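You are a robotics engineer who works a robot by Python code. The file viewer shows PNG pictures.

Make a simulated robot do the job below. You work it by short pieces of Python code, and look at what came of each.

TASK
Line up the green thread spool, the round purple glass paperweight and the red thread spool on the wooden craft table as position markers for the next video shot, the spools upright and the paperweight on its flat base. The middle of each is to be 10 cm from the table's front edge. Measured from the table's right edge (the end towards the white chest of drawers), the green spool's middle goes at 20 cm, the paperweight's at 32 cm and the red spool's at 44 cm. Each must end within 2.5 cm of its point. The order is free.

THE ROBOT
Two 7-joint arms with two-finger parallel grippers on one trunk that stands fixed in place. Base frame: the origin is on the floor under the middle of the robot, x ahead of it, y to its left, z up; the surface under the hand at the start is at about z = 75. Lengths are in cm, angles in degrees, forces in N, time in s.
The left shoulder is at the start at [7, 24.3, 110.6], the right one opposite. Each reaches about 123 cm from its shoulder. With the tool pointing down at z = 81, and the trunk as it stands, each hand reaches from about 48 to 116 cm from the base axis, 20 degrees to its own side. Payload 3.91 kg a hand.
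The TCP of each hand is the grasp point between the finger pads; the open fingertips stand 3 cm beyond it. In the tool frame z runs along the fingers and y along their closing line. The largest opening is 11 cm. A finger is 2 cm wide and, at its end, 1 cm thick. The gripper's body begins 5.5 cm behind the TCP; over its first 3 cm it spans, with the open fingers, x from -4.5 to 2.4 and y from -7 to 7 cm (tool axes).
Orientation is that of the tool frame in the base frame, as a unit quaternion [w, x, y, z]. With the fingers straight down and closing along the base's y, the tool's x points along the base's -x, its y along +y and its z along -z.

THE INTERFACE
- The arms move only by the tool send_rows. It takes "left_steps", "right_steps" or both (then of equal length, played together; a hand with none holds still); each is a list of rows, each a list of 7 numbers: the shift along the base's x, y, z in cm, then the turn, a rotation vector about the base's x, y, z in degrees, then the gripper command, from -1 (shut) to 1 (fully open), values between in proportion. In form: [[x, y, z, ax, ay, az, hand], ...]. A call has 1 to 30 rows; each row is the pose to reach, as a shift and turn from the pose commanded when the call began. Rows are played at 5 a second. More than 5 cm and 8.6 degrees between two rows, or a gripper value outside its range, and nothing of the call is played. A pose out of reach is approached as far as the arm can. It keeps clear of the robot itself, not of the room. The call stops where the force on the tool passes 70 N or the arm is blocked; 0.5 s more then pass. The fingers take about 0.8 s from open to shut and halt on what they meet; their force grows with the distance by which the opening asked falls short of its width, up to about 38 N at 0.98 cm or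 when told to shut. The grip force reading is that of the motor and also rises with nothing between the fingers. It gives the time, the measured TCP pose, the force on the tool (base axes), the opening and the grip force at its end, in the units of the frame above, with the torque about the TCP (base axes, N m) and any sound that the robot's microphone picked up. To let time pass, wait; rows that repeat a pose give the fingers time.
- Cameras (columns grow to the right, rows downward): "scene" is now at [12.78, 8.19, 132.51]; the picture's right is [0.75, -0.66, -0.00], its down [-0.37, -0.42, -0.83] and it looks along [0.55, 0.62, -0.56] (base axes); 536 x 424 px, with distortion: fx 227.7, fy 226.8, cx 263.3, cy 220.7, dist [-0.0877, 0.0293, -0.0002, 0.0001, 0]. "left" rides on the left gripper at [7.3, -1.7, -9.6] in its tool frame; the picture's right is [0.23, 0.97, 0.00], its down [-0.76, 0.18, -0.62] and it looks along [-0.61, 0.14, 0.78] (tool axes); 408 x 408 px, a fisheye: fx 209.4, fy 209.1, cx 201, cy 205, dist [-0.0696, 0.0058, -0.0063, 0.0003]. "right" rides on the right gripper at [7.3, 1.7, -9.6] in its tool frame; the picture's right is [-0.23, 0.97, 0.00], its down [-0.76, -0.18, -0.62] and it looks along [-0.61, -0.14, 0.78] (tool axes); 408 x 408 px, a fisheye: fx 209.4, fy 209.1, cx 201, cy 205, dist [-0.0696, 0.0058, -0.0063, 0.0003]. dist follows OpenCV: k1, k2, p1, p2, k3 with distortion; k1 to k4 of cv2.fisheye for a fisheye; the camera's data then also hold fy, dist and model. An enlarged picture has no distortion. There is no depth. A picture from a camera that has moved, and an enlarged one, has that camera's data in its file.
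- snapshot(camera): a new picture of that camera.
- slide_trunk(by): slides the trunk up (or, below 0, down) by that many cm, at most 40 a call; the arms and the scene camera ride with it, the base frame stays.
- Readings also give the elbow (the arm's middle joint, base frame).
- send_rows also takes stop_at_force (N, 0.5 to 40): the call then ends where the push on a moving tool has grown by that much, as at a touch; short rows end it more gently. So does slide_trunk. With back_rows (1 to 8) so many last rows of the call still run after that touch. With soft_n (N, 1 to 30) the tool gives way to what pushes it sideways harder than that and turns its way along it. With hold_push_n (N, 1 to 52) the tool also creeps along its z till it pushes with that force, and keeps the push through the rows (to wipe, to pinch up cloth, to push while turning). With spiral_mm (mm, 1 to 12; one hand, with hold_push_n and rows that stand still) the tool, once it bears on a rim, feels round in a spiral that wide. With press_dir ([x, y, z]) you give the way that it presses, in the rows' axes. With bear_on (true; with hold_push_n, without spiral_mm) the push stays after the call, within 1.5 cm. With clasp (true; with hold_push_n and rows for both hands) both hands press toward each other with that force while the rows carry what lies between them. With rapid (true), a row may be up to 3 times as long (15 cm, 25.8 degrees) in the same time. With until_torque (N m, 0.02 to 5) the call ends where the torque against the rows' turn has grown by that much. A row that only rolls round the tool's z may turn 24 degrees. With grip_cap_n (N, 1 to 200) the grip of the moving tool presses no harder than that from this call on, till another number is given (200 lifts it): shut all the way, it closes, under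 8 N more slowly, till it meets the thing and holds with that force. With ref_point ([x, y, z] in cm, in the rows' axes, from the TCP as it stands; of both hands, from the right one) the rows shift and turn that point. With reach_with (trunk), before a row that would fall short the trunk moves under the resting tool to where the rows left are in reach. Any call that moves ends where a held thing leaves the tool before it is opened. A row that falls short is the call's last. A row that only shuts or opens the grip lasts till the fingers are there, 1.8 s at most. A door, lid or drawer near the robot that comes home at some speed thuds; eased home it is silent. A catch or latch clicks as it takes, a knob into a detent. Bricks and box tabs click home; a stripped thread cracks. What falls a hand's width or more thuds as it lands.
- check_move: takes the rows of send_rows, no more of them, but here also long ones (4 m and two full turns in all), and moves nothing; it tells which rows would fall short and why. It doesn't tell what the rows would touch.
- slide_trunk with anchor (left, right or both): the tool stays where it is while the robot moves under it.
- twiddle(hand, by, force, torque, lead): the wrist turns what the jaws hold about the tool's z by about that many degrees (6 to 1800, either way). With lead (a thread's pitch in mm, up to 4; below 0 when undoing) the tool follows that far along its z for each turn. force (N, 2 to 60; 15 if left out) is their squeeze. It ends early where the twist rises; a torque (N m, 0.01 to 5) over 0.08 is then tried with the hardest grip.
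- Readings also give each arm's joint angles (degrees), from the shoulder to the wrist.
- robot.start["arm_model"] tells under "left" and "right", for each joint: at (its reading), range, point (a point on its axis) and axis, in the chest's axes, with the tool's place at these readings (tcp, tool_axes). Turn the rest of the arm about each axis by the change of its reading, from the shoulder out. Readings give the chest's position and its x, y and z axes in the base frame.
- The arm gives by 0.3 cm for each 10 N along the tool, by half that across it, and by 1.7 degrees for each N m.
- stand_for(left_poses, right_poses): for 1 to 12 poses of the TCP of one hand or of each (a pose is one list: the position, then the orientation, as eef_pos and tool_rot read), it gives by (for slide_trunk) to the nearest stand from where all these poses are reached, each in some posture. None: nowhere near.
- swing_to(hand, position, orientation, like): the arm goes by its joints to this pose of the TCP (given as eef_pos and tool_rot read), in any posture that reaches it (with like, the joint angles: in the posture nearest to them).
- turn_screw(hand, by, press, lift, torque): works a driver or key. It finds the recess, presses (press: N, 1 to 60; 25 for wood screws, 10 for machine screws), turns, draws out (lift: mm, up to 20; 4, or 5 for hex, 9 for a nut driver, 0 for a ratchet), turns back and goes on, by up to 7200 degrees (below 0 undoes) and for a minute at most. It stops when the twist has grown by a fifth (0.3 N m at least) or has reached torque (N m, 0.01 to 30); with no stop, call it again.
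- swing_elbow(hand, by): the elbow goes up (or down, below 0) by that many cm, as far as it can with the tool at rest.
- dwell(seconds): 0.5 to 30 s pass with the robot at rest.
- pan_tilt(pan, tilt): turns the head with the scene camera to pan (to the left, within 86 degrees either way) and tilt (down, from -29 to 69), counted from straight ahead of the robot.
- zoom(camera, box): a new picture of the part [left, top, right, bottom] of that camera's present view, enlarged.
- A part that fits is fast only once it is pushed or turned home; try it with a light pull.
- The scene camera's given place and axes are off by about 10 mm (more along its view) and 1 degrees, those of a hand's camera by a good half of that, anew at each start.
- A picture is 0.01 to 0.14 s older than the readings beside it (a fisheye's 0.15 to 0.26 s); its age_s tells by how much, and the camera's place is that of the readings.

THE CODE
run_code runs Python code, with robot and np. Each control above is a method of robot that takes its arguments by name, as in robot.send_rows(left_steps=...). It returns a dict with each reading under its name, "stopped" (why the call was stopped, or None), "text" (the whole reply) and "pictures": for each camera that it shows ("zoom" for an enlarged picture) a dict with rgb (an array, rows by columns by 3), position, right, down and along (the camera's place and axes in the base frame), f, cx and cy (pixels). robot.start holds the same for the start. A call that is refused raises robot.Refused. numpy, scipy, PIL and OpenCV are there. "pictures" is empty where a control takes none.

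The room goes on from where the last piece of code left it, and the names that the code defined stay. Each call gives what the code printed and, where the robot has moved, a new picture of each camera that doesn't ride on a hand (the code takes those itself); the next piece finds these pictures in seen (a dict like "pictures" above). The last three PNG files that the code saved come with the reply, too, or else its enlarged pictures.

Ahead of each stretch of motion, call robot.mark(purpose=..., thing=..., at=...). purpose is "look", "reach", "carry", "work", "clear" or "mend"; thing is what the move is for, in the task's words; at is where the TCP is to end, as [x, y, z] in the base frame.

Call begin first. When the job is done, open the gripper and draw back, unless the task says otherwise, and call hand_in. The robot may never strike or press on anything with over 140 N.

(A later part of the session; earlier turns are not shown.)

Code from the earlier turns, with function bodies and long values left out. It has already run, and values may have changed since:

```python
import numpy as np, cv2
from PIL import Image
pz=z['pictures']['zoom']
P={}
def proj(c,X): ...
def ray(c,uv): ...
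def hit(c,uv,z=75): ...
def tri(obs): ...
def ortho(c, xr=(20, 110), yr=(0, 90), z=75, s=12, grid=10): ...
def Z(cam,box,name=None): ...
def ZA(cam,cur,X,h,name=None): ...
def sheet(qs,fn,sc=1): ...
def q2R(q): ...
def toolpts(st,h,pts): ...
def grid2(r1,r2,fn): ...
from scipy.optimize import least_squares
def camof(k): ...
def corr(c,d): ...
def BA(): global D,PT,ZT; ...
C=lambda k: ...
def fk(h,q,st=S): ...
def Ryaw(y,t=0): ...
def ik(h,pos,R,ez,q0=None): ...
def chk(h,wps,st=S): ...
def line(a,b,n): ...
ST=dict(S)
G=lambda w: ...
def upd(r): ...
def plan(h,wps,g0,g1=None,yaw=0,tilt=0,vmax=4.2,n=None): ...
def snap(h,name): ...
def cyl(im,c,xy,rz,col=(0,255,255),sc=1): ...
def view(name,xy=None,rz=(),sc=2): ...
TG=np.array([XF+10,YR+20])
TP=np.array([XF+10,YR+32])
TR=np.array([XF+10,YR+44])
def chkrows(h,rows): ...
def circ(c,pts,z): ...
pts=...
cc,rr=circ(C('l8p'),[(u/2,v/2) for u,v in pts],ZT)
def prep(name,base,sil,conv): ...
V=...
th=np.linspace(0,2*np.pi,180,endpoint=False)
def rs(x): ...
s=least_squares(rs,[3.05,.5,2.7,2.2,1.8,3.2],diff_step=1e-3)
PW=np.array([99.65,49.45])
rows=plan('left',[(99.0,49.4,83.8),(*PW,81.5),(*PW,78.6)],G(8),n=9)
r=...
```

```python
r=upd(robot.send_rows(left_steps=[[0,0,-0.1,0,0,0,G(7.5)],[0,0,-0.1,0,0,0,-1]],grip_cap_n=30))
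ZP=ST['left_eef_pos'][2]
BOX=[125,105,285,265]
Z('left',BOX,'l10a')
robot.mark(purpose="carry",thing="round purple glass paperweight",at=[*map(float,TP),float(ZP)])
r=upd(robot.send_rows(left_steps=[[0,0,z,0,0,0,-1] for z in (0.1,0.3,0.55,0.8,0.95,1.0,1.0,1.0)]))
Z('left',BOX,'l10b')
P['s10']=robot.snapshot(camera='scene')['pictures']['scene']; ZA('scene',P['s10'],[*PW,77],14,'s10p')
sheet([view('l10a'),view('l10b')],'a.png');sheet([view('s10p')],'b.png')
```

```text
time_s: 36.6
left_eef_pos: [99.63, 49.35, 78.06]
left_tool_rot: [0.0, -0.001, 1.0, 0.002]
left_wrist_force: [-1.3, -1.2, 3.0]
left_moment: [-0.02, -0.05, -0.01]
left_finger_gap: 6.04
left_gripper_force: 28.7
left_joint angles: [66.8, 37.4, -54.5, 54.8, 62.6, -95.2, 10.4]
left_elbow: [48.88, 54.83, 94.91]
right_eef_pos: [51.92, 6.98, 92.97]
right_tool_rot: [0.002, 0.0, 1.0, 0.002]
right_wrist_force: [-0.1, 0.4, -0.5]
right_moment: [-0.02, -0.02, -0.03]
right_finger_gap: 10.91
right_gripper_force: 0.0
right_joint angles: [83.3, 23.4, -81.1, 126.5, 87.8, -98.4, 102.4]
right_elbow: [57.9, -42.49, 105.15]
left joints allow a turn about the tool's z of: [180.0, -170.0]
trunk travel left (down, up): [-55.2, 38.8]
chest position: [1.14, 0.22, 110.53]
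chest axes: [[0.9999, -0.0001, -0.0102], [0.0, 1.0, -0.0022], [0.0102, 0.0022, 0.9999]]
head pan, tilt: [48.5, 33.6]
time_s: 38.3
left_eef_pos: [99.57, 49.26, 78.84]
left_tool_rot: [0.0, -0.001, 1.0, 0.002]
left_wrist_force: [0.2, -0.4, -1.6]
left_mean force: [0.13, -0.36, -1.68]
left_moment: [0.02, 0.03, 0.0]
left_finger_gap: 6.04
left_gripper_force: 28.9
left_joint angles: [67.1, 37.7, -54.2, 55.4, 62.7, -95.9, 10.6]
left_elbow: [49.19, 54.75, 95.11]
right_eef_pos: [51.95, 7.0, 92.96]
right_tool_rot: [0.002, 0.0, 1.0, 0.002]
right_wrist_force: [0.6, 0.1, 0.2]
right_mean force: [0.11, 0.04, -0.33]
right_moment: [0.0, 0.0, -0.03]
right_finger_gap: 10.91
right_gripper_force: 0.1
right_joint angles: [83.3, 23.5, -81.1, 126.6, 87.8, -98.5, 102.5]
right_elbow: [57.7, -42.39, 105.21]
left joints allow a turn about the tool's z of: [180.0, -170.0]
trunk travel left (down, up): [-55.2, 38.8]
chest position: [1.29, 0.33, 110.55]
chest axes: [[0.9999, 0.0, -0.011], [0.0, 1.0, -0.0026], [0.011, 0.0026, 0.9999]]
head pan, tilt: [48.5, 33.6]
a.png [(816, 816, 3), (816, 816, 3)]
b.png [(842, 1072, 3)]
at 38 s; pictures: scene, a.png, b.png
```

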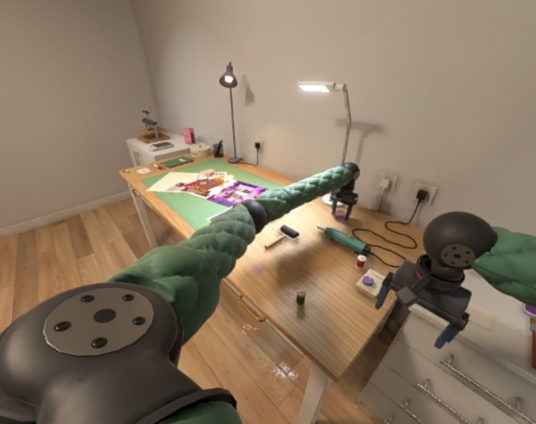

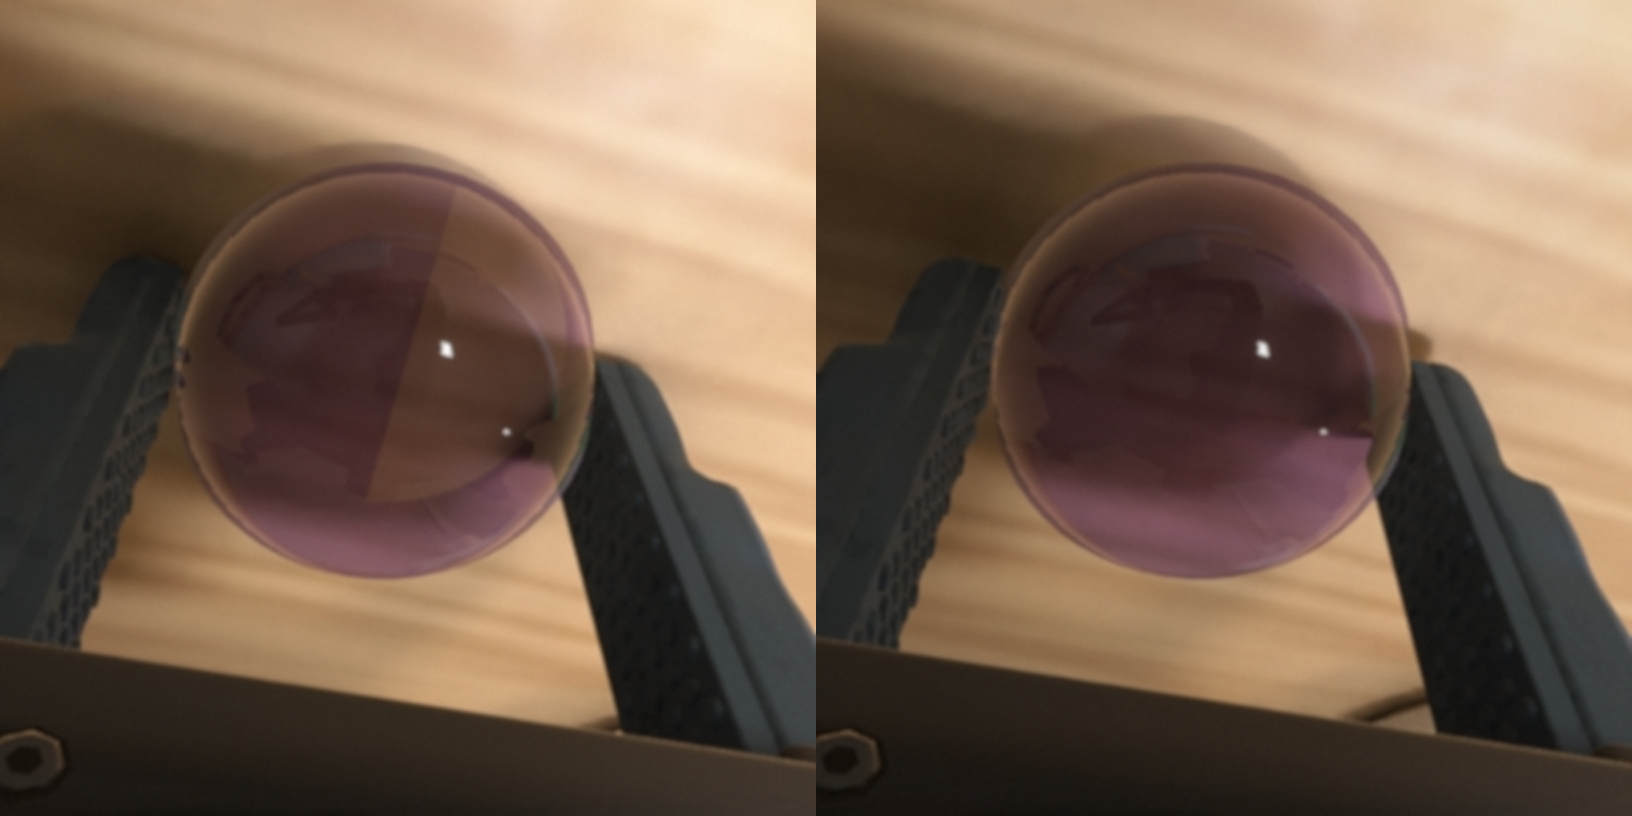

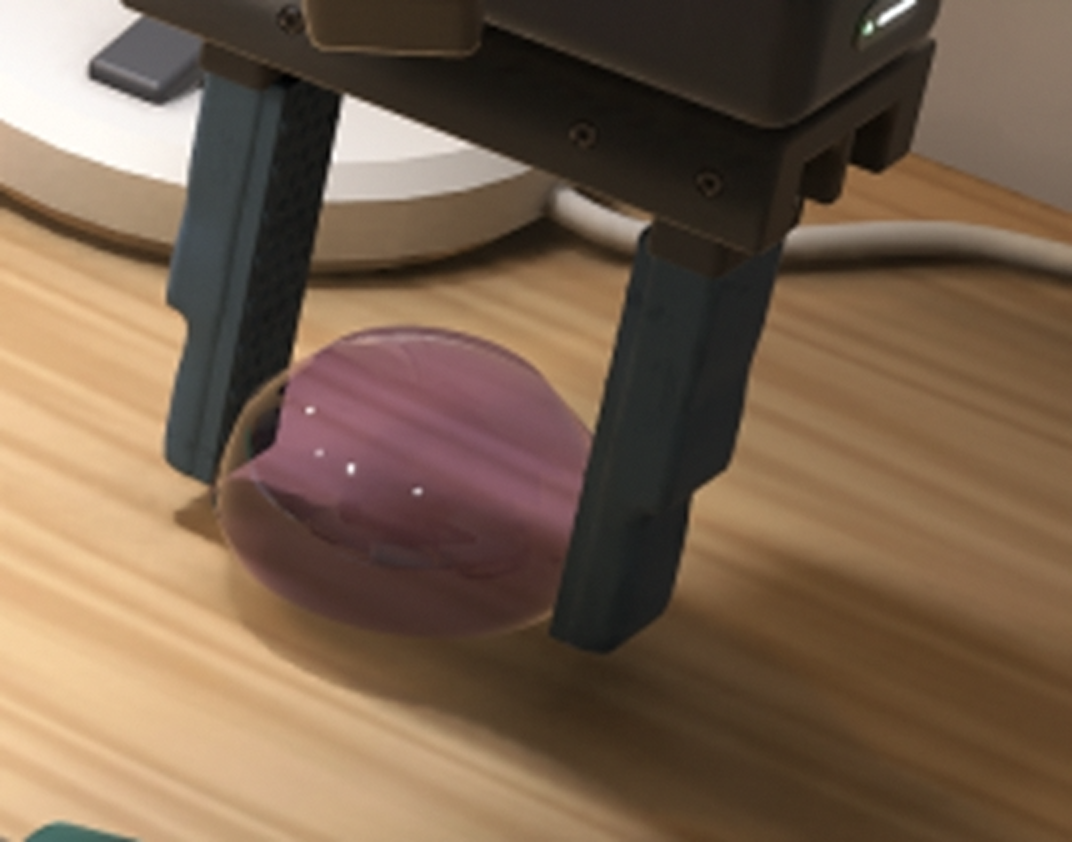

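```python
rows=plan('left',[(97,49.3,81.3),(90,49.1,84.3),(80,48.0,84.5),(70,46.2,82.3),(56,44.6,80.2),(*TP,78.7)],-1,n=30)
t=chkrows('left',rows);print(t)
if t.startswith('every'):
    upd(robot.send_rows(left_steps=rows))
    Z('left',BOX,'l11b'); snap('left','l11')
    P['s11']=robot.snapshot(camera='scene')['pictures']['scene']; ZA('scene',P['s11'],[*TP,77],22,'s11p')
    sheet([view('l11'),view('l11b')],'a.png');sheet([view('s11p')],'b.png')
```

```text
every row is in reach
time_s: 45.1
left_eef_pos: [50.2, 44.4, 78.78]
left_tool_rot: [-0.002, 0.0, 1.0, -0.001]
left_wrist_force: [0.0, -0.1, -1.6]
left_moment: [0.0, 0.03, -0.03]
left_finger_gap: 6.04
left_gripper_force: 28.8
left_joint angles: [32.9, 84.7, -47.1, 132.9, 76.8, -82.7, 47.3]
left_elbow: [13.47, 78.2, 105.33]
right_eef_pos: [51.94, 7.02, 92.96]
right_tool_rot: [0.002, 0.0, 1.0, 0.002]
right_wrist_force: [-0.3, 0.6, 0.0]
right_moment: [0.01, -0.01, 0.03]
right_finger_gap: 10.91
right_gripper_force: 0.2
right_joint angles: [83.2, 23.7, -81.0, 126.3, 87.9, -98.4, 102.0]
right_elbow: [57.79, -42.64, 105.21]
left joints allow a turn about the tool's z of: [210.0, -120.0]
trunk travel left (down, up): [-55.2, 38.8]
chest position: [0.92, 0.38, 110.55]
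chest axes: [[1.0, 0.0, -0.0075], [0.0, 1.0, -0.0036], [0.0075, 0.0036, 1.0]]
head pan, tilt: [48.5, 33.6]
a.png [(816, 816, 3), (816, 816, 3)]
b.png [(842, 1072, 3)]
at 45 s; pictures: scene, a.png, b.png
```

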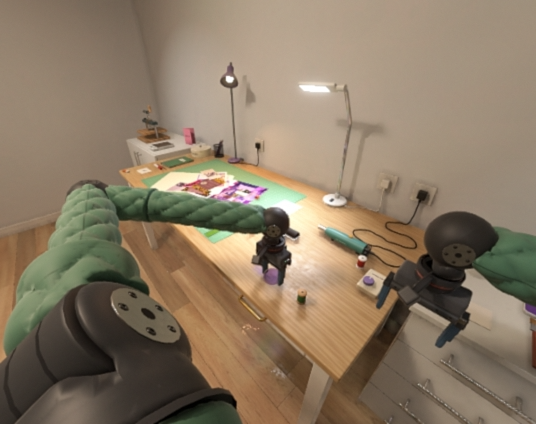

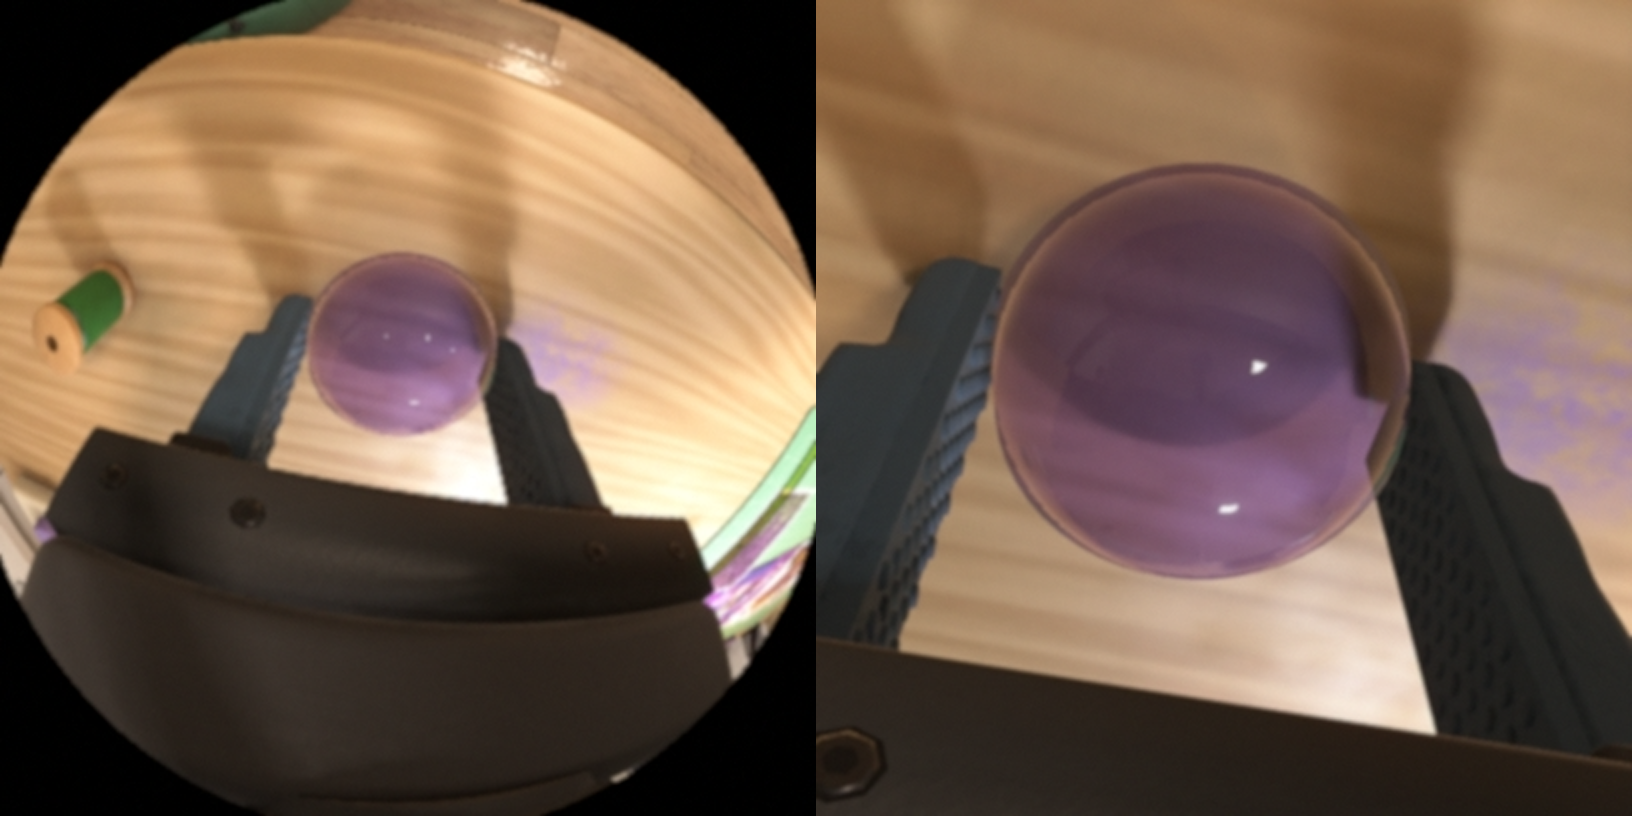

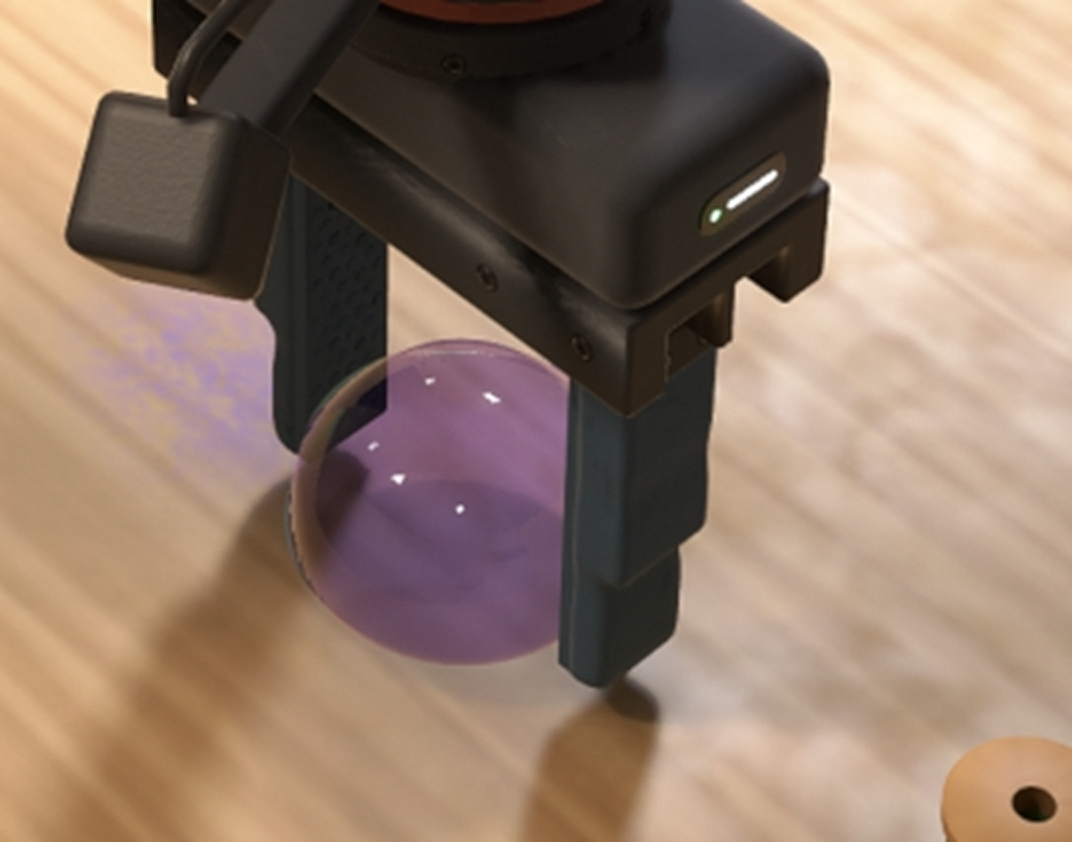

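```python
r=upd(robot.send_rows(left_steps=[[0,0,-z,0,0,0,-1] for z in (0.2,0.4,0.55,0.67,0.79,0.9,1.0,1.1)],stop_at_force=3))
if r['left_eef_pos'][2]<78.2:
    robot.mark(purpose="clear",thing="round purple glass paperweight",at=[*map(float,TP),84.0])
    r=upd(robot.send_rows(left_steps=[[0,0,0.05,0,0,0,G(8.5)]]))
im=ortho(C('right0'),xr=(64,92),yr=(14,42),z=77.5,s=30,grid=5)
RD=PT['redtop'][:2]; YAW=35
Rm=Ryaw(YAW)
for sg in(-1,1):
    pts=np.array([[*RD,0]+Rm@np.array([x,sg*y,0]) for x,y in[(-1,2.7),(1,2.7),(1,4.2),(-1,4.2)]])
    cv2.polylines(im,[np.c_[(42-pts[:,1])*30,(92-pts[:,0])*30].astype(np.int32)],True,(255,255,0),2)
Image.fromarray(im).save('a.png')
p=ST['left_eef_pos']
rows=plan('left',[(p[0],p[1],82.5),(55,41.2,86),(72,30.4,86.5),(*RD,85)],G(8.5),G(6),yaw=YAW)
print(np.array(rows));print(chkrows('left',rows))
```

```text
time_s: 47.0
left_eef_pos: [50.3, 44.44, 78.08]
left_tool_rot: [-0.002, 0.0, 1.0, -0.001]
left_wrist_force: [0.6, -0.3, -1.4]
left_moment: [0.04, 0.0, -0.02]
left_finger_gap: 6.04
left_gripper_force: 28.7
left_joint angles: [32.4, 84.3, -47.4, 132.5, 76.1, -82.3, 47.2]
left_elbow: [13.25, 77.54, 105.23]
right_eef_pos: [51.94, 7.02, 92.96]
right_tool_rot: [0.002, 0.0, 1.0, 0.002]
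right_wrist_force: [-0.6, -0.3, 0.0]
right_moment: [-0.01, 0.01, 0.01]
right_finger_gap: 10.91
right_gripper_force: 0.0
right_joint angles: [83.2, 23.6, -81.0, 126.3, 87.9, -98.4, 102.0]
right_elbow: [57.79, -42.64, 105.21]
left joints allow a turn about the tool's z of: [210.0, -120.0]
trunk travel left (down, up): [-55.1, 38.9]
chest position: [0.91, 0.38, 110.55]
chest axes: [[1.0, 0.0, -0.0074], [0.0, 1.0, -0.0036], [0.0074, 0.0036, 1.0]]
head pan, tilt: [48.5, 33.6]
stopped in row 7 (left hand): the force on the tool changed by as much as was asked; the commanded pose now lies on the row's line, as far along as the tool got
time_s: 47.5
left_eef_pos: [50.39, 44.48, 78.0]
left_tool_rot: [-0.003, 0.0, 1.0, -0.002]
left_wrist_force: [0.5, 0.6, -1.0]
left_moment: [-0.03, 0.01, 0.02]
left_finger_gap: 8.54
left_gripper_force: 0.1
left_joint angles: [32.4, 84.5, -47.4, 132.5, 76.3, -82.2, 47.1]
left_elbow: [13.47, 77.53, 105.37]
right_eef_pos: [51.93, 7.01, 92.97]
right_tool_rot: [0.002, 0.0, 1.0, 0.002]
right_wrist_force: [-0.4, 0.3, 0.7]
right_moment: [0.03, 0.02, 0.02]
right_finger_gap: 10.91
right_gripper_force: 0.0
right_joint angles: [83.2, 23.7, -81.0, 126.3, 87.9, -98.4, 101.9]
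right_elbow: [57.79, -42.64, 105.21]
left joints allow a turn about the tool's z of: [210.0, -120.0]
trunk travel left (down, up): [-55.1, 38.9]
chest position: [0.9, 0.37, 110.56]
chest axes: [[1.0, 0.0, -0.0073], [0.0, 1.0, -0.0035], [0.0073, 0.0035, 1.0]]
head pan, tilt: [48.5, 33.6]
[[  0.     0.     0.55   0.    -0.     0.51   0.54]
 [  0.     0.     2.1    0.02  -0.01   1.94   0.52]
 [  0.    -0.     4.47   0.04  -0.03   4.13   0.49]
 [  1.54  -1.12   6.69   0.06  -0.05   6.94   0.46]
 [  4.22  -3.01   7.95   0.1   -0.08  10.2    0.41]
 [  7.43  -5.15   8.18   0.13  -0.1   13.78   0.37]
 [ 10.83  -7.32   8.33   0.16  -0.13  17.5    0.32]
 [ 14.24  -9.45   8.42   0.2   -0.16  21.22   0.27]
 [ 17.52 -11.5    8.48   0.23  -0.19  24.8    0.22]
 [ 20.51 -13.38   8.5    0.26  -0.21  28.06   0.18]
 [ 23.06 -15.01   8.31   0.29  -0.23  30.87   0.14]
 [ 24.97 -16.26   7.67   0.31  -0.25  33.06   0.12]
 [ 26.2  -17.06   7.17   0.32  -0.26  34.49   0.1 ]
 [ 26.64 -17.34   7.     0.33  -0.26  35.     0.09]]
every row is in reach
at 48 s; pictures: scene, a.png
```

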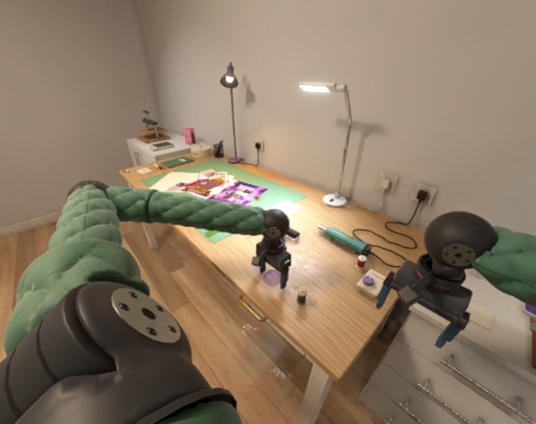

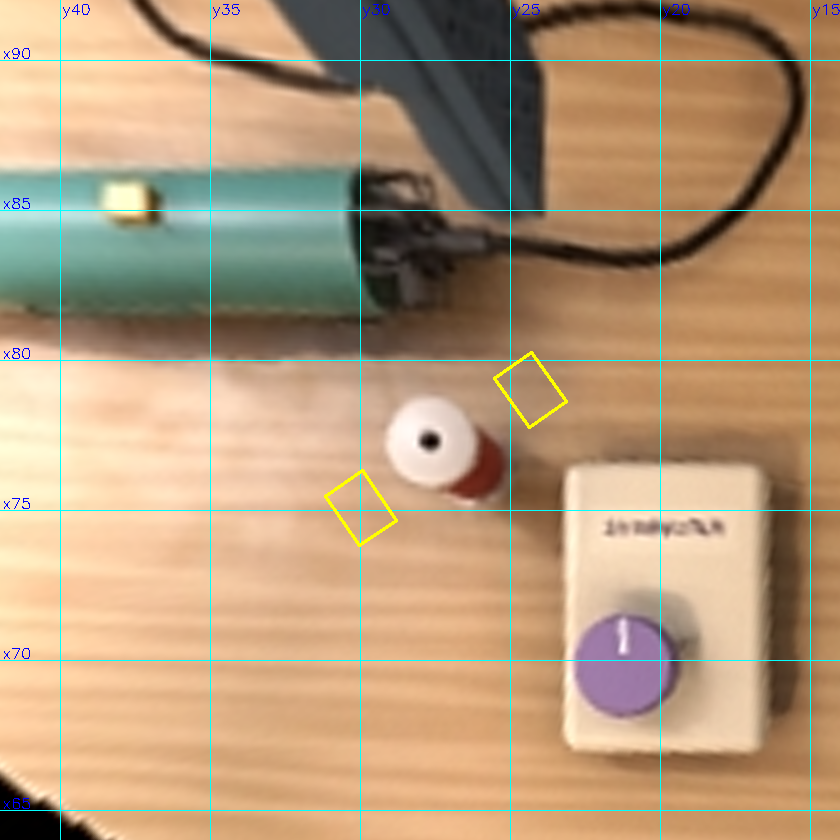

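```python
robot.mark(purpose="reach",thing="red thread spool",at=[float(RD[0]),float(RD[1]),79.0])
upd(robot.send_rows(left_steps=rows))
snap('left','l12'); ZA('left',P['l12'],[*RD,77.5],34,'l12r')
P['s12']=robot.snapshot(camera='scene')['pictures']['scene']; ZA('scene',P['s12'],[*TP,77],22,'s12p')
sheet([view('l12'),view('l12r',RD,[(1.45,75.3),(1.45,78.8),(0.3,79.1)])],'a.png');sheet([view('s12p',TP,[(2.8,75)])],'b.png')
```

```text
time_s: 50.7
left_eef_pos: [76.94, 27.02, 85.19]
left_tool_rot: [0.001, -0.299, 0.954, 0.003]
left_wrist_force: [0.7, 0.9, 0.3]
left_moment: [0.04, -0.02, -0.01]
left_finger_gap: 6.15
left_gripper_force: 0.1
left_joint angles: [61.7, 47.4, -58.3, 105.1, 73.2, -104.1, 85.1]
left_elbow: [42.25, 62.05, 94.13]
right_eef_pos: [51.94, 6.99, 92.96]
right_tool_rot: [0.002, 0.0, 1.0, 0.002]
right_wrist_force: [0.5, -0.1, 0.7]
right_moment: [0.03, 0.0, -0.02]
right_finger_gap: 10.91
right_gripper_force: 0.1
right_joint angles: [83.3, 23.4, -81.1, 126.4, 87.9, -98.5, 102.4]
right_elbow: [57.92, -42.47, 105.2]
left joints allow a turn about the tool's z of: [260.0, -90.0]
trunk travel left (down, up): [-55.1, 38.9]
chest position: [1.14, 0.19, 110.56]
chest axes: [[1.0, 0.0, -0.0098], [0.0, 1.0, -0.0021], [0.0098, 0.0021, 0.9999]]
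head pan, tilt: [48.4, 33.6]
a.png [(816, 816, 3), (816, 816, 3)]
b.png [(842, 1072, 3)]
at 51 s; pictures: scene, a.png, b.png
```

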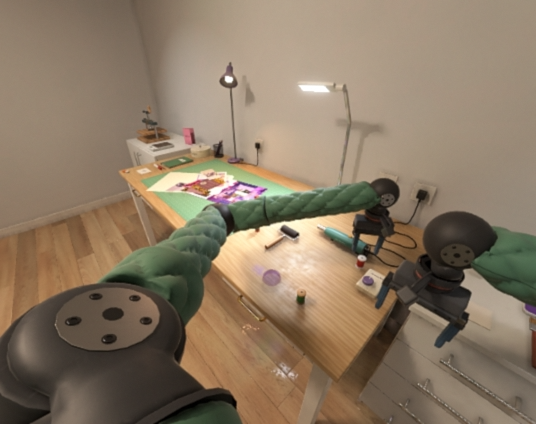

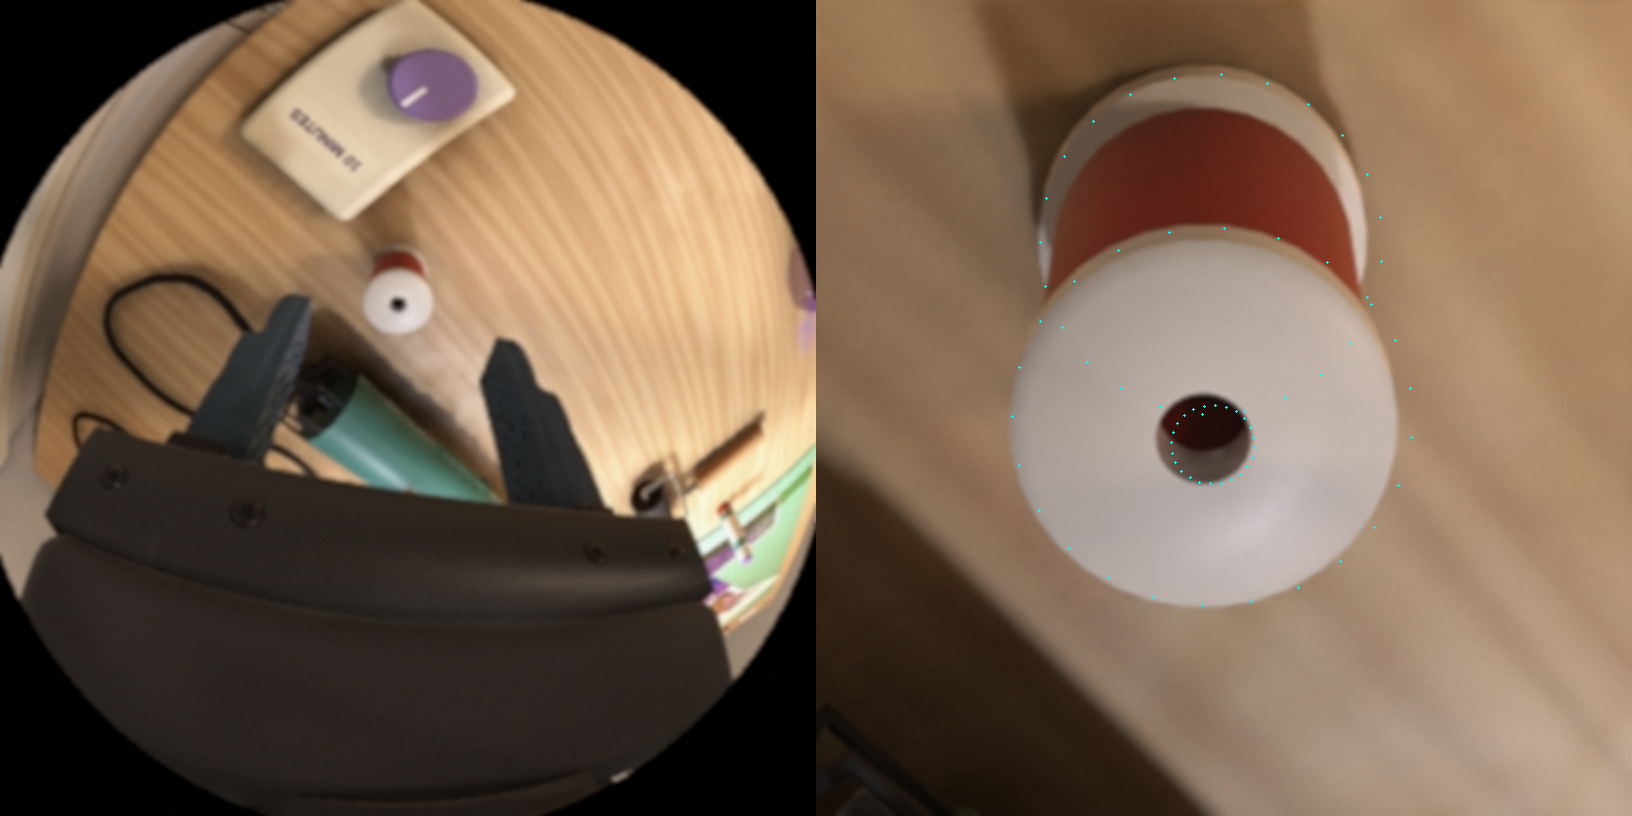

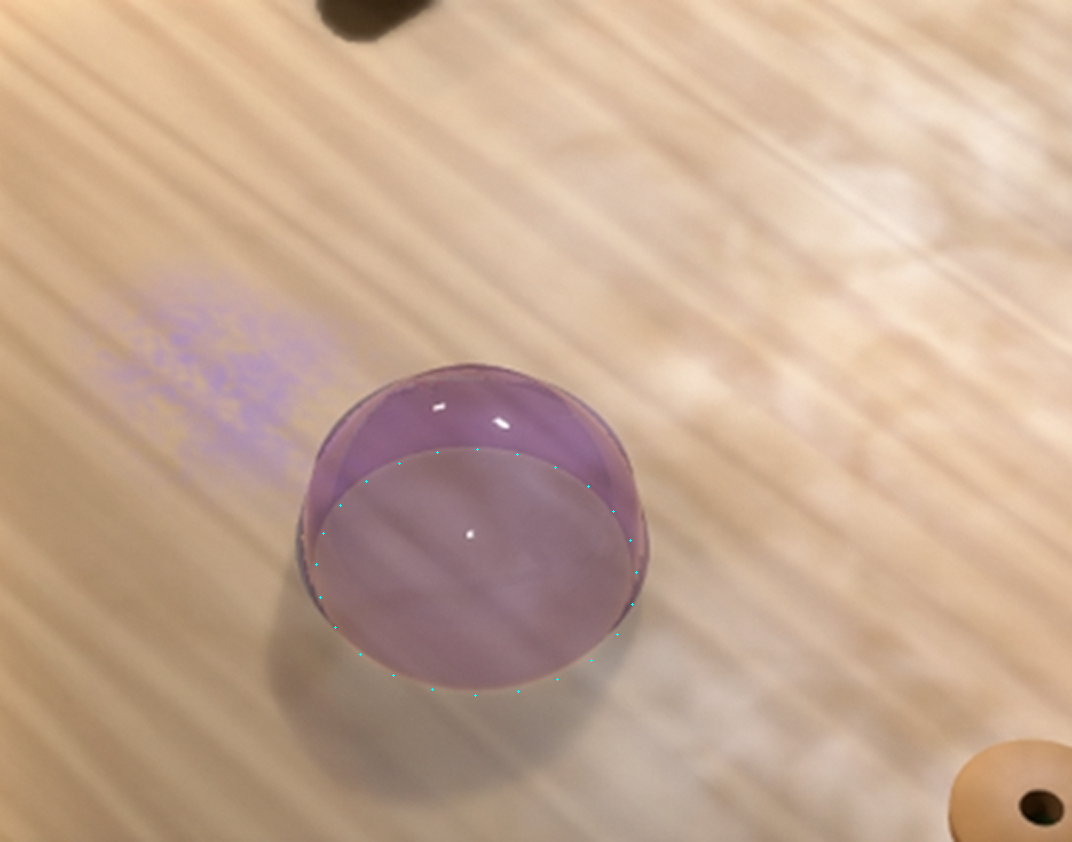

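```python
upd(robot.send_rows(left_steps=plan('left',[(77.03,27.08,79.0)],G(6),G(5.2),yaw=YAW,n=6)))
r=upd(robot.send_rows(left_steps=[[0,0,0,0,0,0,-1]],grip_cap_n=13))
ZR=ST['left_eef_pos'][2]
snap('left','l13'); Z('left',BOX,'l13b')
sheet([view('l13'),view('l13b')],'a.png')
p=ST['left_eef_pos']
rows=plan('left',[(p[0]-.6,p[1]+.6,81.5),(72,32.8,84),(57.5,49.5,84.5),(51.2,55.4,82.3),(*TR,ZR+0.6)],-1,yaw=YAW,vmax=3.6)
print(len(rows),chkrows('left',rows))
```

```text
time_s: 52.5
left_eef_pos: [77.06, 27.25, 78.85]
left_tool_rot: [0.002, -0.304, 0.953, -0.002]
left_wrist_force: [1.3, 0.6, -0.5]
left_moment: [-0.01, -0.04, 0.02]
left_finger_gap: 5.16
left_gripper_force: 0.0
left_joint angles: [57.5, 47.5, -59.4, 104.0, 69.8, -99.6, 84.1]
left_elbow: [40.96, 61.92, 91.27]
right_eef_pos: [51.94, 7.0, 92.96]
right_tool_rot: [0.002, 0.0, 1.0, 0.002]
right_wrist_force: [0.3, -0.5, -0.1]
right_moment: [0.0, 0.05, 0.0]
right_finger_gap: 10.91
right_gripper_force: 0.0
right_joint angles: [83.3, 23.4, -81.1, 126.4, 87.9, -98.5, 102.3]
right_elbow: [57.92, -42.47, 105.2]
left joints allow a turn about the tool's z of: [260.0, -90.0]
trunk travel left (down, up): [-55.1, 38.9]
chest position: [1.12, 0.2, 110.56]
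chest axes: [[1.0, 0.0, -0.0097], [0.0, 1.0, -0.0022], [0.0097, 0.0022, 1.0]]
head pan, tilt: [48.5, 33.6]
time_s: 54.7
left_eef_pos: [76.97, 27.23, 78.91]
left_tool_rot: [0.0, -0.302, 0.953, -0.003]
left_wrist_force: [0.2, 1.0, -0.7]
left_mean force: [0.11, 0.02, 0.11]
left_moment: [-0.01, 0.02, 0.01]
left_finger_gap: 2.69
left_gripper_force: 10.9
left_joint angles: [57.5, 47.4, -59.3, 103.9, 70.0, -99.6, 84.0]
left_elbow: [40.84, 62.15, 91.14]
right_eef_pos: [51.94, 7.01, 92.96]
right_tool_rot: [0.002, 0.0, 1.0, 0.002]
right_wrist_force: [-0.6, 0.2, -0.8]
right_mean force: [0.1, -0.29, -0.16]
right_moment: [0.01, 0.01, -0.02]
right_finger_gap: 10.91
right_gripper_force: 0.0
right_joint angles: [83.3, 23.4, -81.1, 126.4, 87.9, -98.5, 102.3]
right_elbow: [57.92, -42.47, 105.2]
left joints allow a turn about the tool's z of: [260.0, -90.0]
trunk travel left (down, up): [-55.1, 38.9]
chest position: [1.12, 0.2, 110.56]
chest axes: [[1.0, 0.0, -0.0097], [0.0, 1.0, -0.0022], [0.0097, 0.0022, 1.0]]
head pan, tilt: [48.5, 33.6]
a.png [(816, 816, 3), (816, 816, 3)]
19 every row is in reach
at 55 s; pictures: scene, a.png
```

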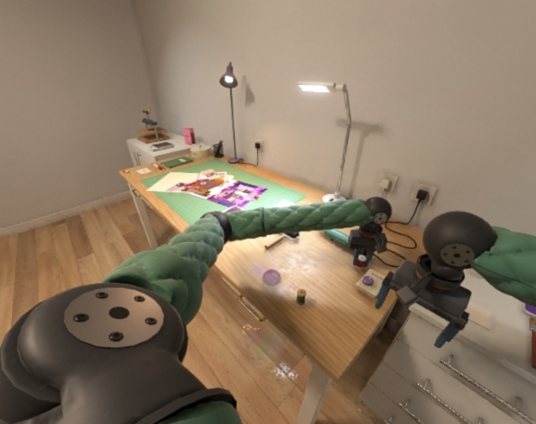

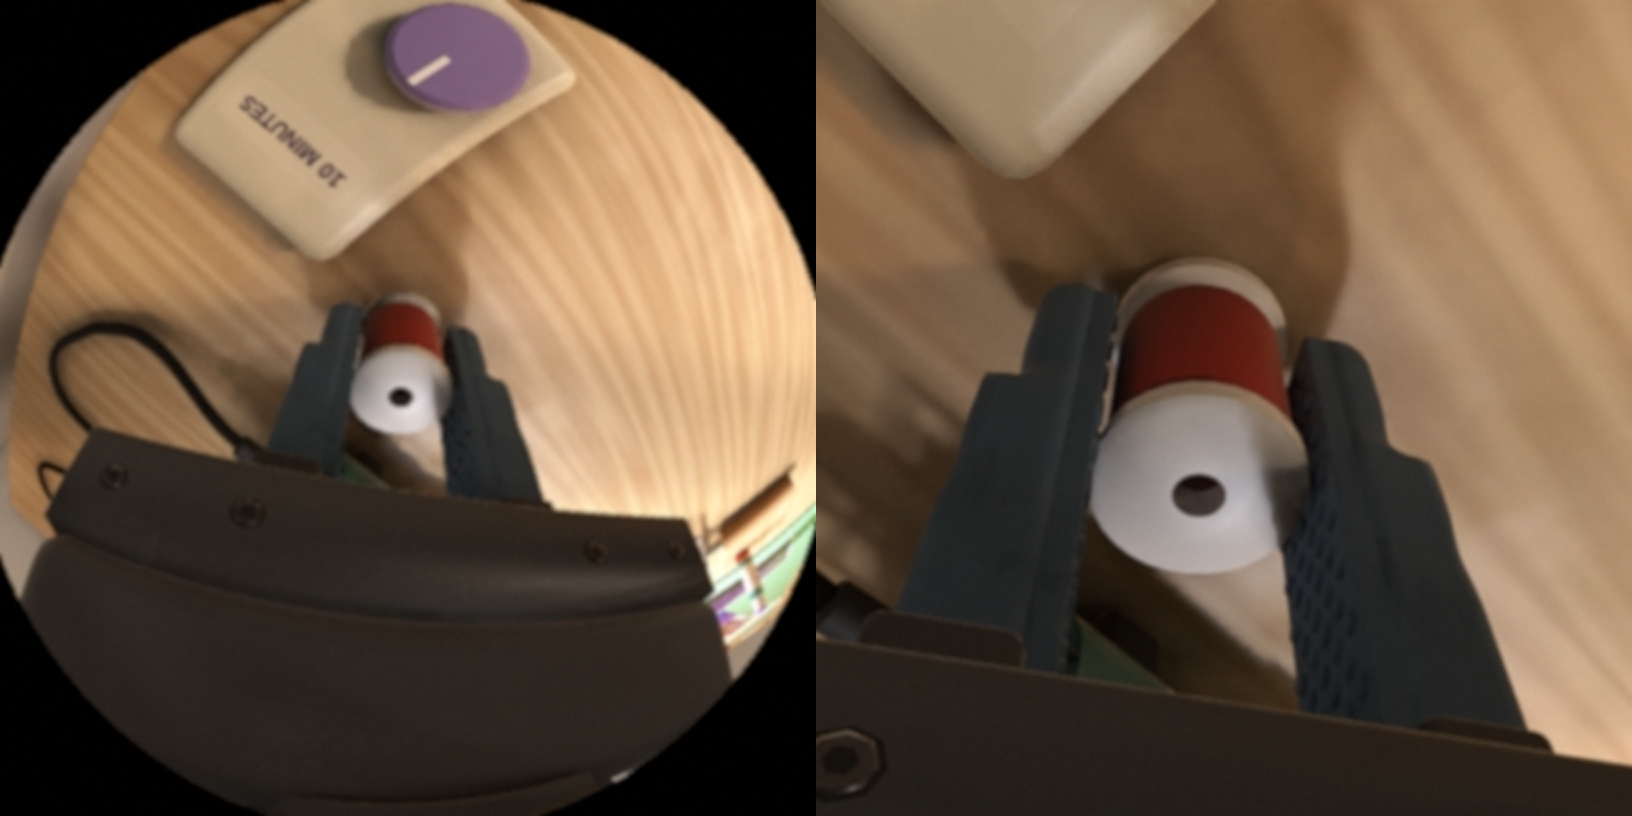

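```python
robot.mark(purpose="carry",thing="red thread spool",at=[*map(float,TR),float(ZR)])
upd(robot.send_rows(left_steps=rows))
snap('left','l14'); Z('left',BOX,'l14b')
sheet([view('l14'),view('l14b')],'a.png')
```

```text
time_s: 58.9
left_eef_pos: [50.29, 56.17, 79.5]
left_tool_rot: [0.0, -0.303, 0.953, 0.004]
left_wrist_force: [-0.5, 0.4, -0.7]
left_moment: [-0.02, 0.0, 0.0]
left_finger_gap: 2.69
left_gripper_force: 11.2
left_joint angles: [39.5, 95.5, -56.6, 125.8, 82.7, -73.9, 68.0]
left_elbow: [7.37, 78.44, 113.21]
right_eef_pos: [51.94, 7.02, 92.96]
right_tool_rot: [0.002, 0.0, 1.0, 0.002]
right_wrist_force: [0.2, 1.2, 0.7]
right_moment: [-0.05, -0.02, 0.0]
right_finger_gap: 10.91
right_gripper_force: 0.0
right_joint angles: [83.1, 23.7, -81.0, 126.3, 87.8, -98.3, 101.9]
right_elbow: [57.5, -42.72, 105.16]
left joints allow a turn about the tool's z of: [240.0, -100.0]
trunk travel left (down, up): [-55.1, 38.9]
chest position: [0.71, 0.43, 110.54]
chest axes: [[1.0, 0.0001, -0.0071], [-0.0001, 1.0, -0.0039], [0.0071, 0.0039, 1.0]]
head pan, tilt: [48.5, 33.6]
a.png [(816, 816, 3), (816, 816, 3)]
at 59 s; pictures: scene, a.png
```

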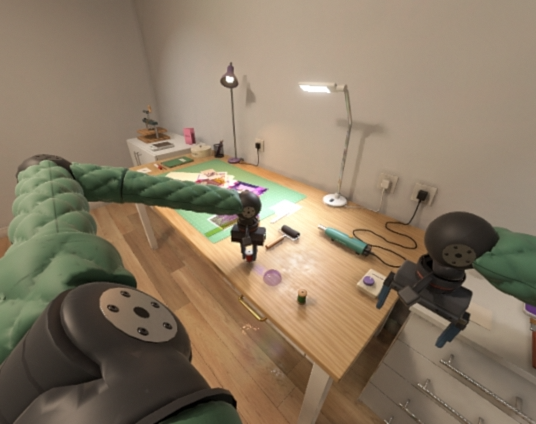

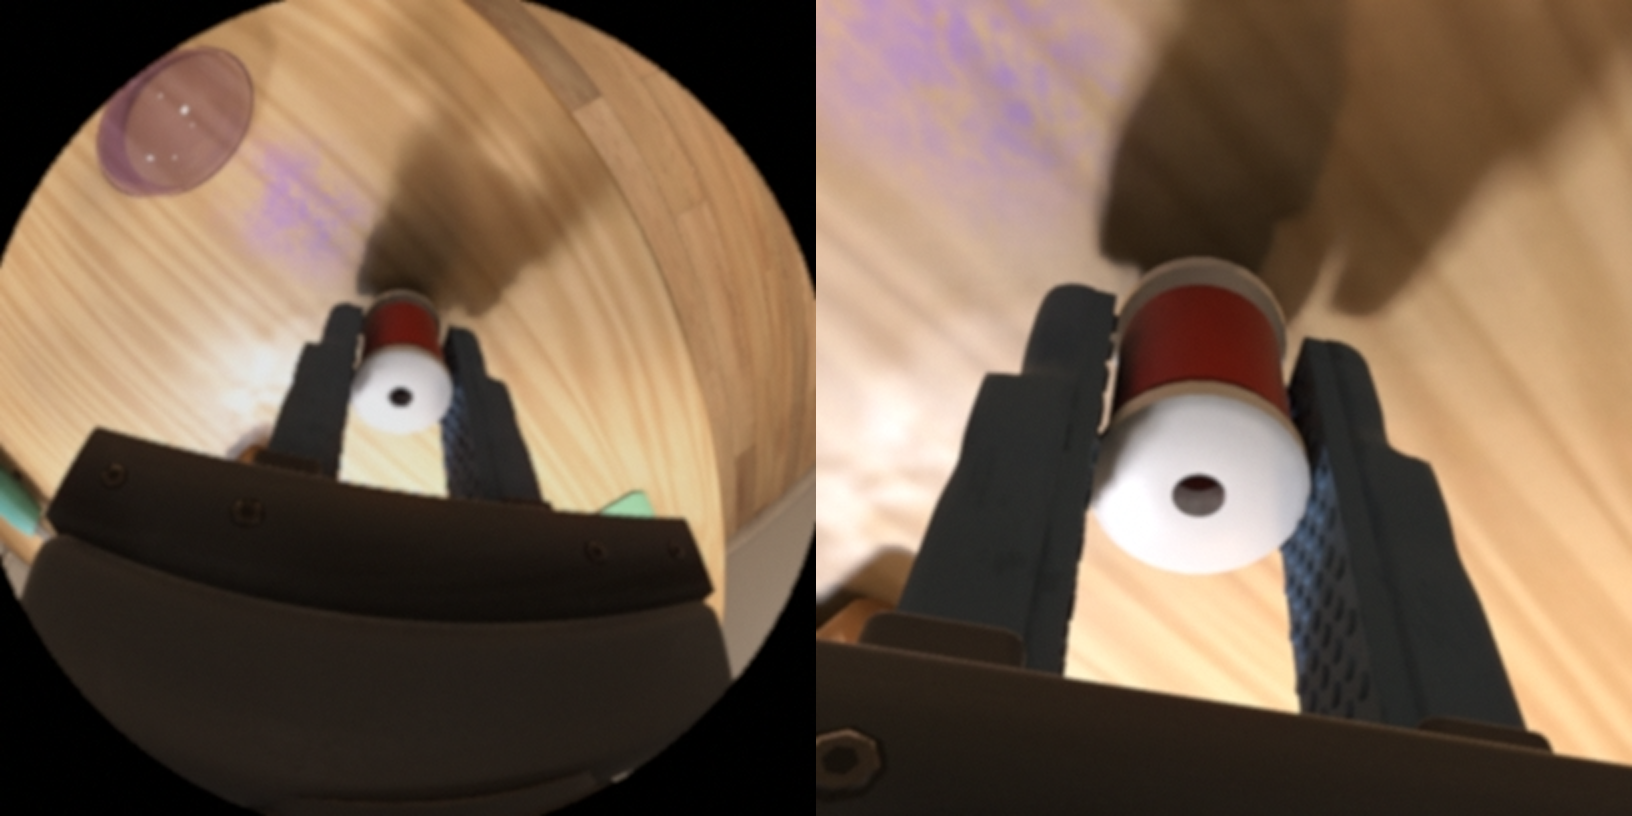

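```python
r=upd(robot.send_rows(left_steps=[[0,0,-z,0,0,0,-1] for z in (0.18,0.34,0.48,0.6,0.72,0.84,0.95,1.05)],stop_at_force=2.5))
assert r['left_eef_pos'][2]<ZR+0.13
p=ST['left_eef_pos']
robot.mark(purpose="clear",thing="red thread spool",at=[48.0,56.2,96.0])
r=upd(robot.send_rows(left_steps=[[0,0,0,0,0,0,G(6)]]))
assert r['left_finger_gap']>5
p=ST['left_eef_pos']
rows=plan('left',[(p[0],p[1],85),(48,56.2,96)],G(6),1,yaw=YAW,n=8)
t=chkrows('left',rows);print(t)
if t.startswith('every'): upd(robot.send_rows(left_steps=rows))
snap('left','l15');snap('right','r15');P['s15']=robot.snapshot(camera='scene')['pictures']['scene']
Z('scene',[230,230,350,390],'s15a');Z('scene',[235,235,320,315],'s15b');Z('scene',[270,180,450,320],'s15c')
v=view('s15b')
for T,rz in [(TG,[(1.38,75.3),(0.3,79.15)]),(TP,[(2.8,75)]),(TR,[(1.42,75.3),(0.3,79.15)])]: cyl(v['rgb'],C('s15b'),T,rz,sc=2)
sheet([v],'a.png')
Image.fromarray(np.concatenate([ortho(C(k),xr=(32,72),yr=(5,72),s=14) for k in('l15','r15')],0)).save('b.png')
sheet([{'rgb':pz['rgb']},P['s15c']],'c.png')
```

```text
time_s: 60.7
left_eef_pos: [50.4, 56.27, 78.94]
left_tool_rot: [0.0, -0.302, 0.953, 0.003]
left_wrist_force: [0.5, 0.3, -0.5]
left_moment: [0.01, 0.01, 0.0]
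left_finger_gap: 2.69
left_gripper_force: 11.0
left_joint angles: [39.2, 95.1, -56.8, 125.6, 82.2, -73.5, 68.1]
left_elbow: [7.58, 78.52, 113.15]
right_eef_pos: [51.94, 7.02, 92.96]
right_tool_rot: [0.002, 0.0, 1.0, 0.002]
right_wrist_force: [0.3, -0.2, -1.0]
right_moment: [0.01, 0.0, 0.04]
right_finger_gap: 10.91
right_gripper_force: 0.0
right_joint angles: [83.1, 23.7, -81.0, 126.3, 87.8, -98.3, 101.9]
right_elbow: [57.5, -42.72, 105.16]
left joints allow a turn about the tool's z of: [240.0, -100.0]
trunk travel left (down, up): [-55.1, 38.9]
chest position: [0.72, 0.43, 110.54]
chest axes: [[1.0, 0.0, -0.0071], [0.0, 1.0, -0.0039], [0.0071, 0.0039, 1.0]]
head pan, tilt: [48.4, 33.6]
stopped in row 7 (left hand): the force on the tool changed by as much as was asked; the commanded pose now lies on the row's line, as far along as the tool got
time_s: 61.2
left_eef_pos: [50.42, 56.28, 78.96]
left_tool_rot: [0.0, -0.302, 0.953, 0.002]
left_wrist_force: [-0.4, 0.5, -0.8]
left_mean force: [-0.04, -0.09, -0.07]
left_moment: [0.05, -0.02, -0.02]
left_finger_gap: 6.0
left_gripper_force: 0.1
left_joint angles: [39.2, 95.1, -56.8, 125.5, 82.3, -73.6, 68.0]
left_elbow: [7.58, 78.52, 113.15]
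right_eef_pos: [51.94, 7.01, 92.97]
right_tool_rot: [0.002, 0.0, 1.0, 0.002]
right_wrist_force: [0.1, -0.1, -0.7]
right_mean force: [-0.13, 0.1, -0.06]
right_moment: [-0.01, 0.02, 0.0]
right_finger_gap: 10.91
right_gripper_force: 0.0
right_joint angles: [83.1, 23.7, -81.0, 126.3, 87.8, -98.3, 101.9]
right_elbow: [57.5, -42.72, 105.16]
left joints allow a turn about the tool's z of: [240.0, -100.0]
trunk travel left (down, up): [-55.1, 38.9]
chest position: [0.71, 0.42, 110.54]
chest axes: [[1.0, 0.0, -0.0071], [0.0, 1.0, -0.0039], [0.0071, 0.0039, 1.0]]
head pan, tilt: [48.4, 33.6]
every row is in reach
time_s: 63.2
left_eef_pos: [48.07, 56.22, 95.89]
left_tool_rot: [0.003, -0.299, 0.954, 0.0]
left_wrist_force: [0.0, 0.2, 0.1]
left_moment: [0.02, 0.01, -0.01]
left_finger_gap: 10.81
left_gripper_force: 0.1
left_joint angles: [46.4, 102.4, -45.5, 129.4, 97.0, -85.3, 65.1]
left_elbow: [2.34, 77.57, 118.71]
right_eef_pos: [51.95, 7.02, 92.96]
right_tool_rot: [0.002, 0.0, 1.0, 0.002]
right_wrist_force: [-0.9, -0.4, 0.3]
right_moment: [0.0, 0.0, -0.01]
right_finger_gap: 10.91
right_gripper_force: 0.0
right_joint angles: [83.1, 23.7, -81.1, 126.2, 87.8, -98.3, 101.8]
right_elbow: [57.67, -42.61, 104.98]
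left joints allow a turn about the tool's z of: [230.0, -100.0]
trunk travel left (down, up): [-55.1, 38.9]
chest position: [0.67, 0.42, 110.54]
chest axes: [[1.0, -0.0001, -0.0067], [0.0, 1.0, -0.0039], [0.0067, 0.0039, 1.0]]
head pan, tilt: [48.4, 33.6]
a.png [(842, 1072, 3)]
c.png [(421, 536, 3), (421, 536, 3)]
at 63 s; pictures: scene, a.png, b.png, c.png
```

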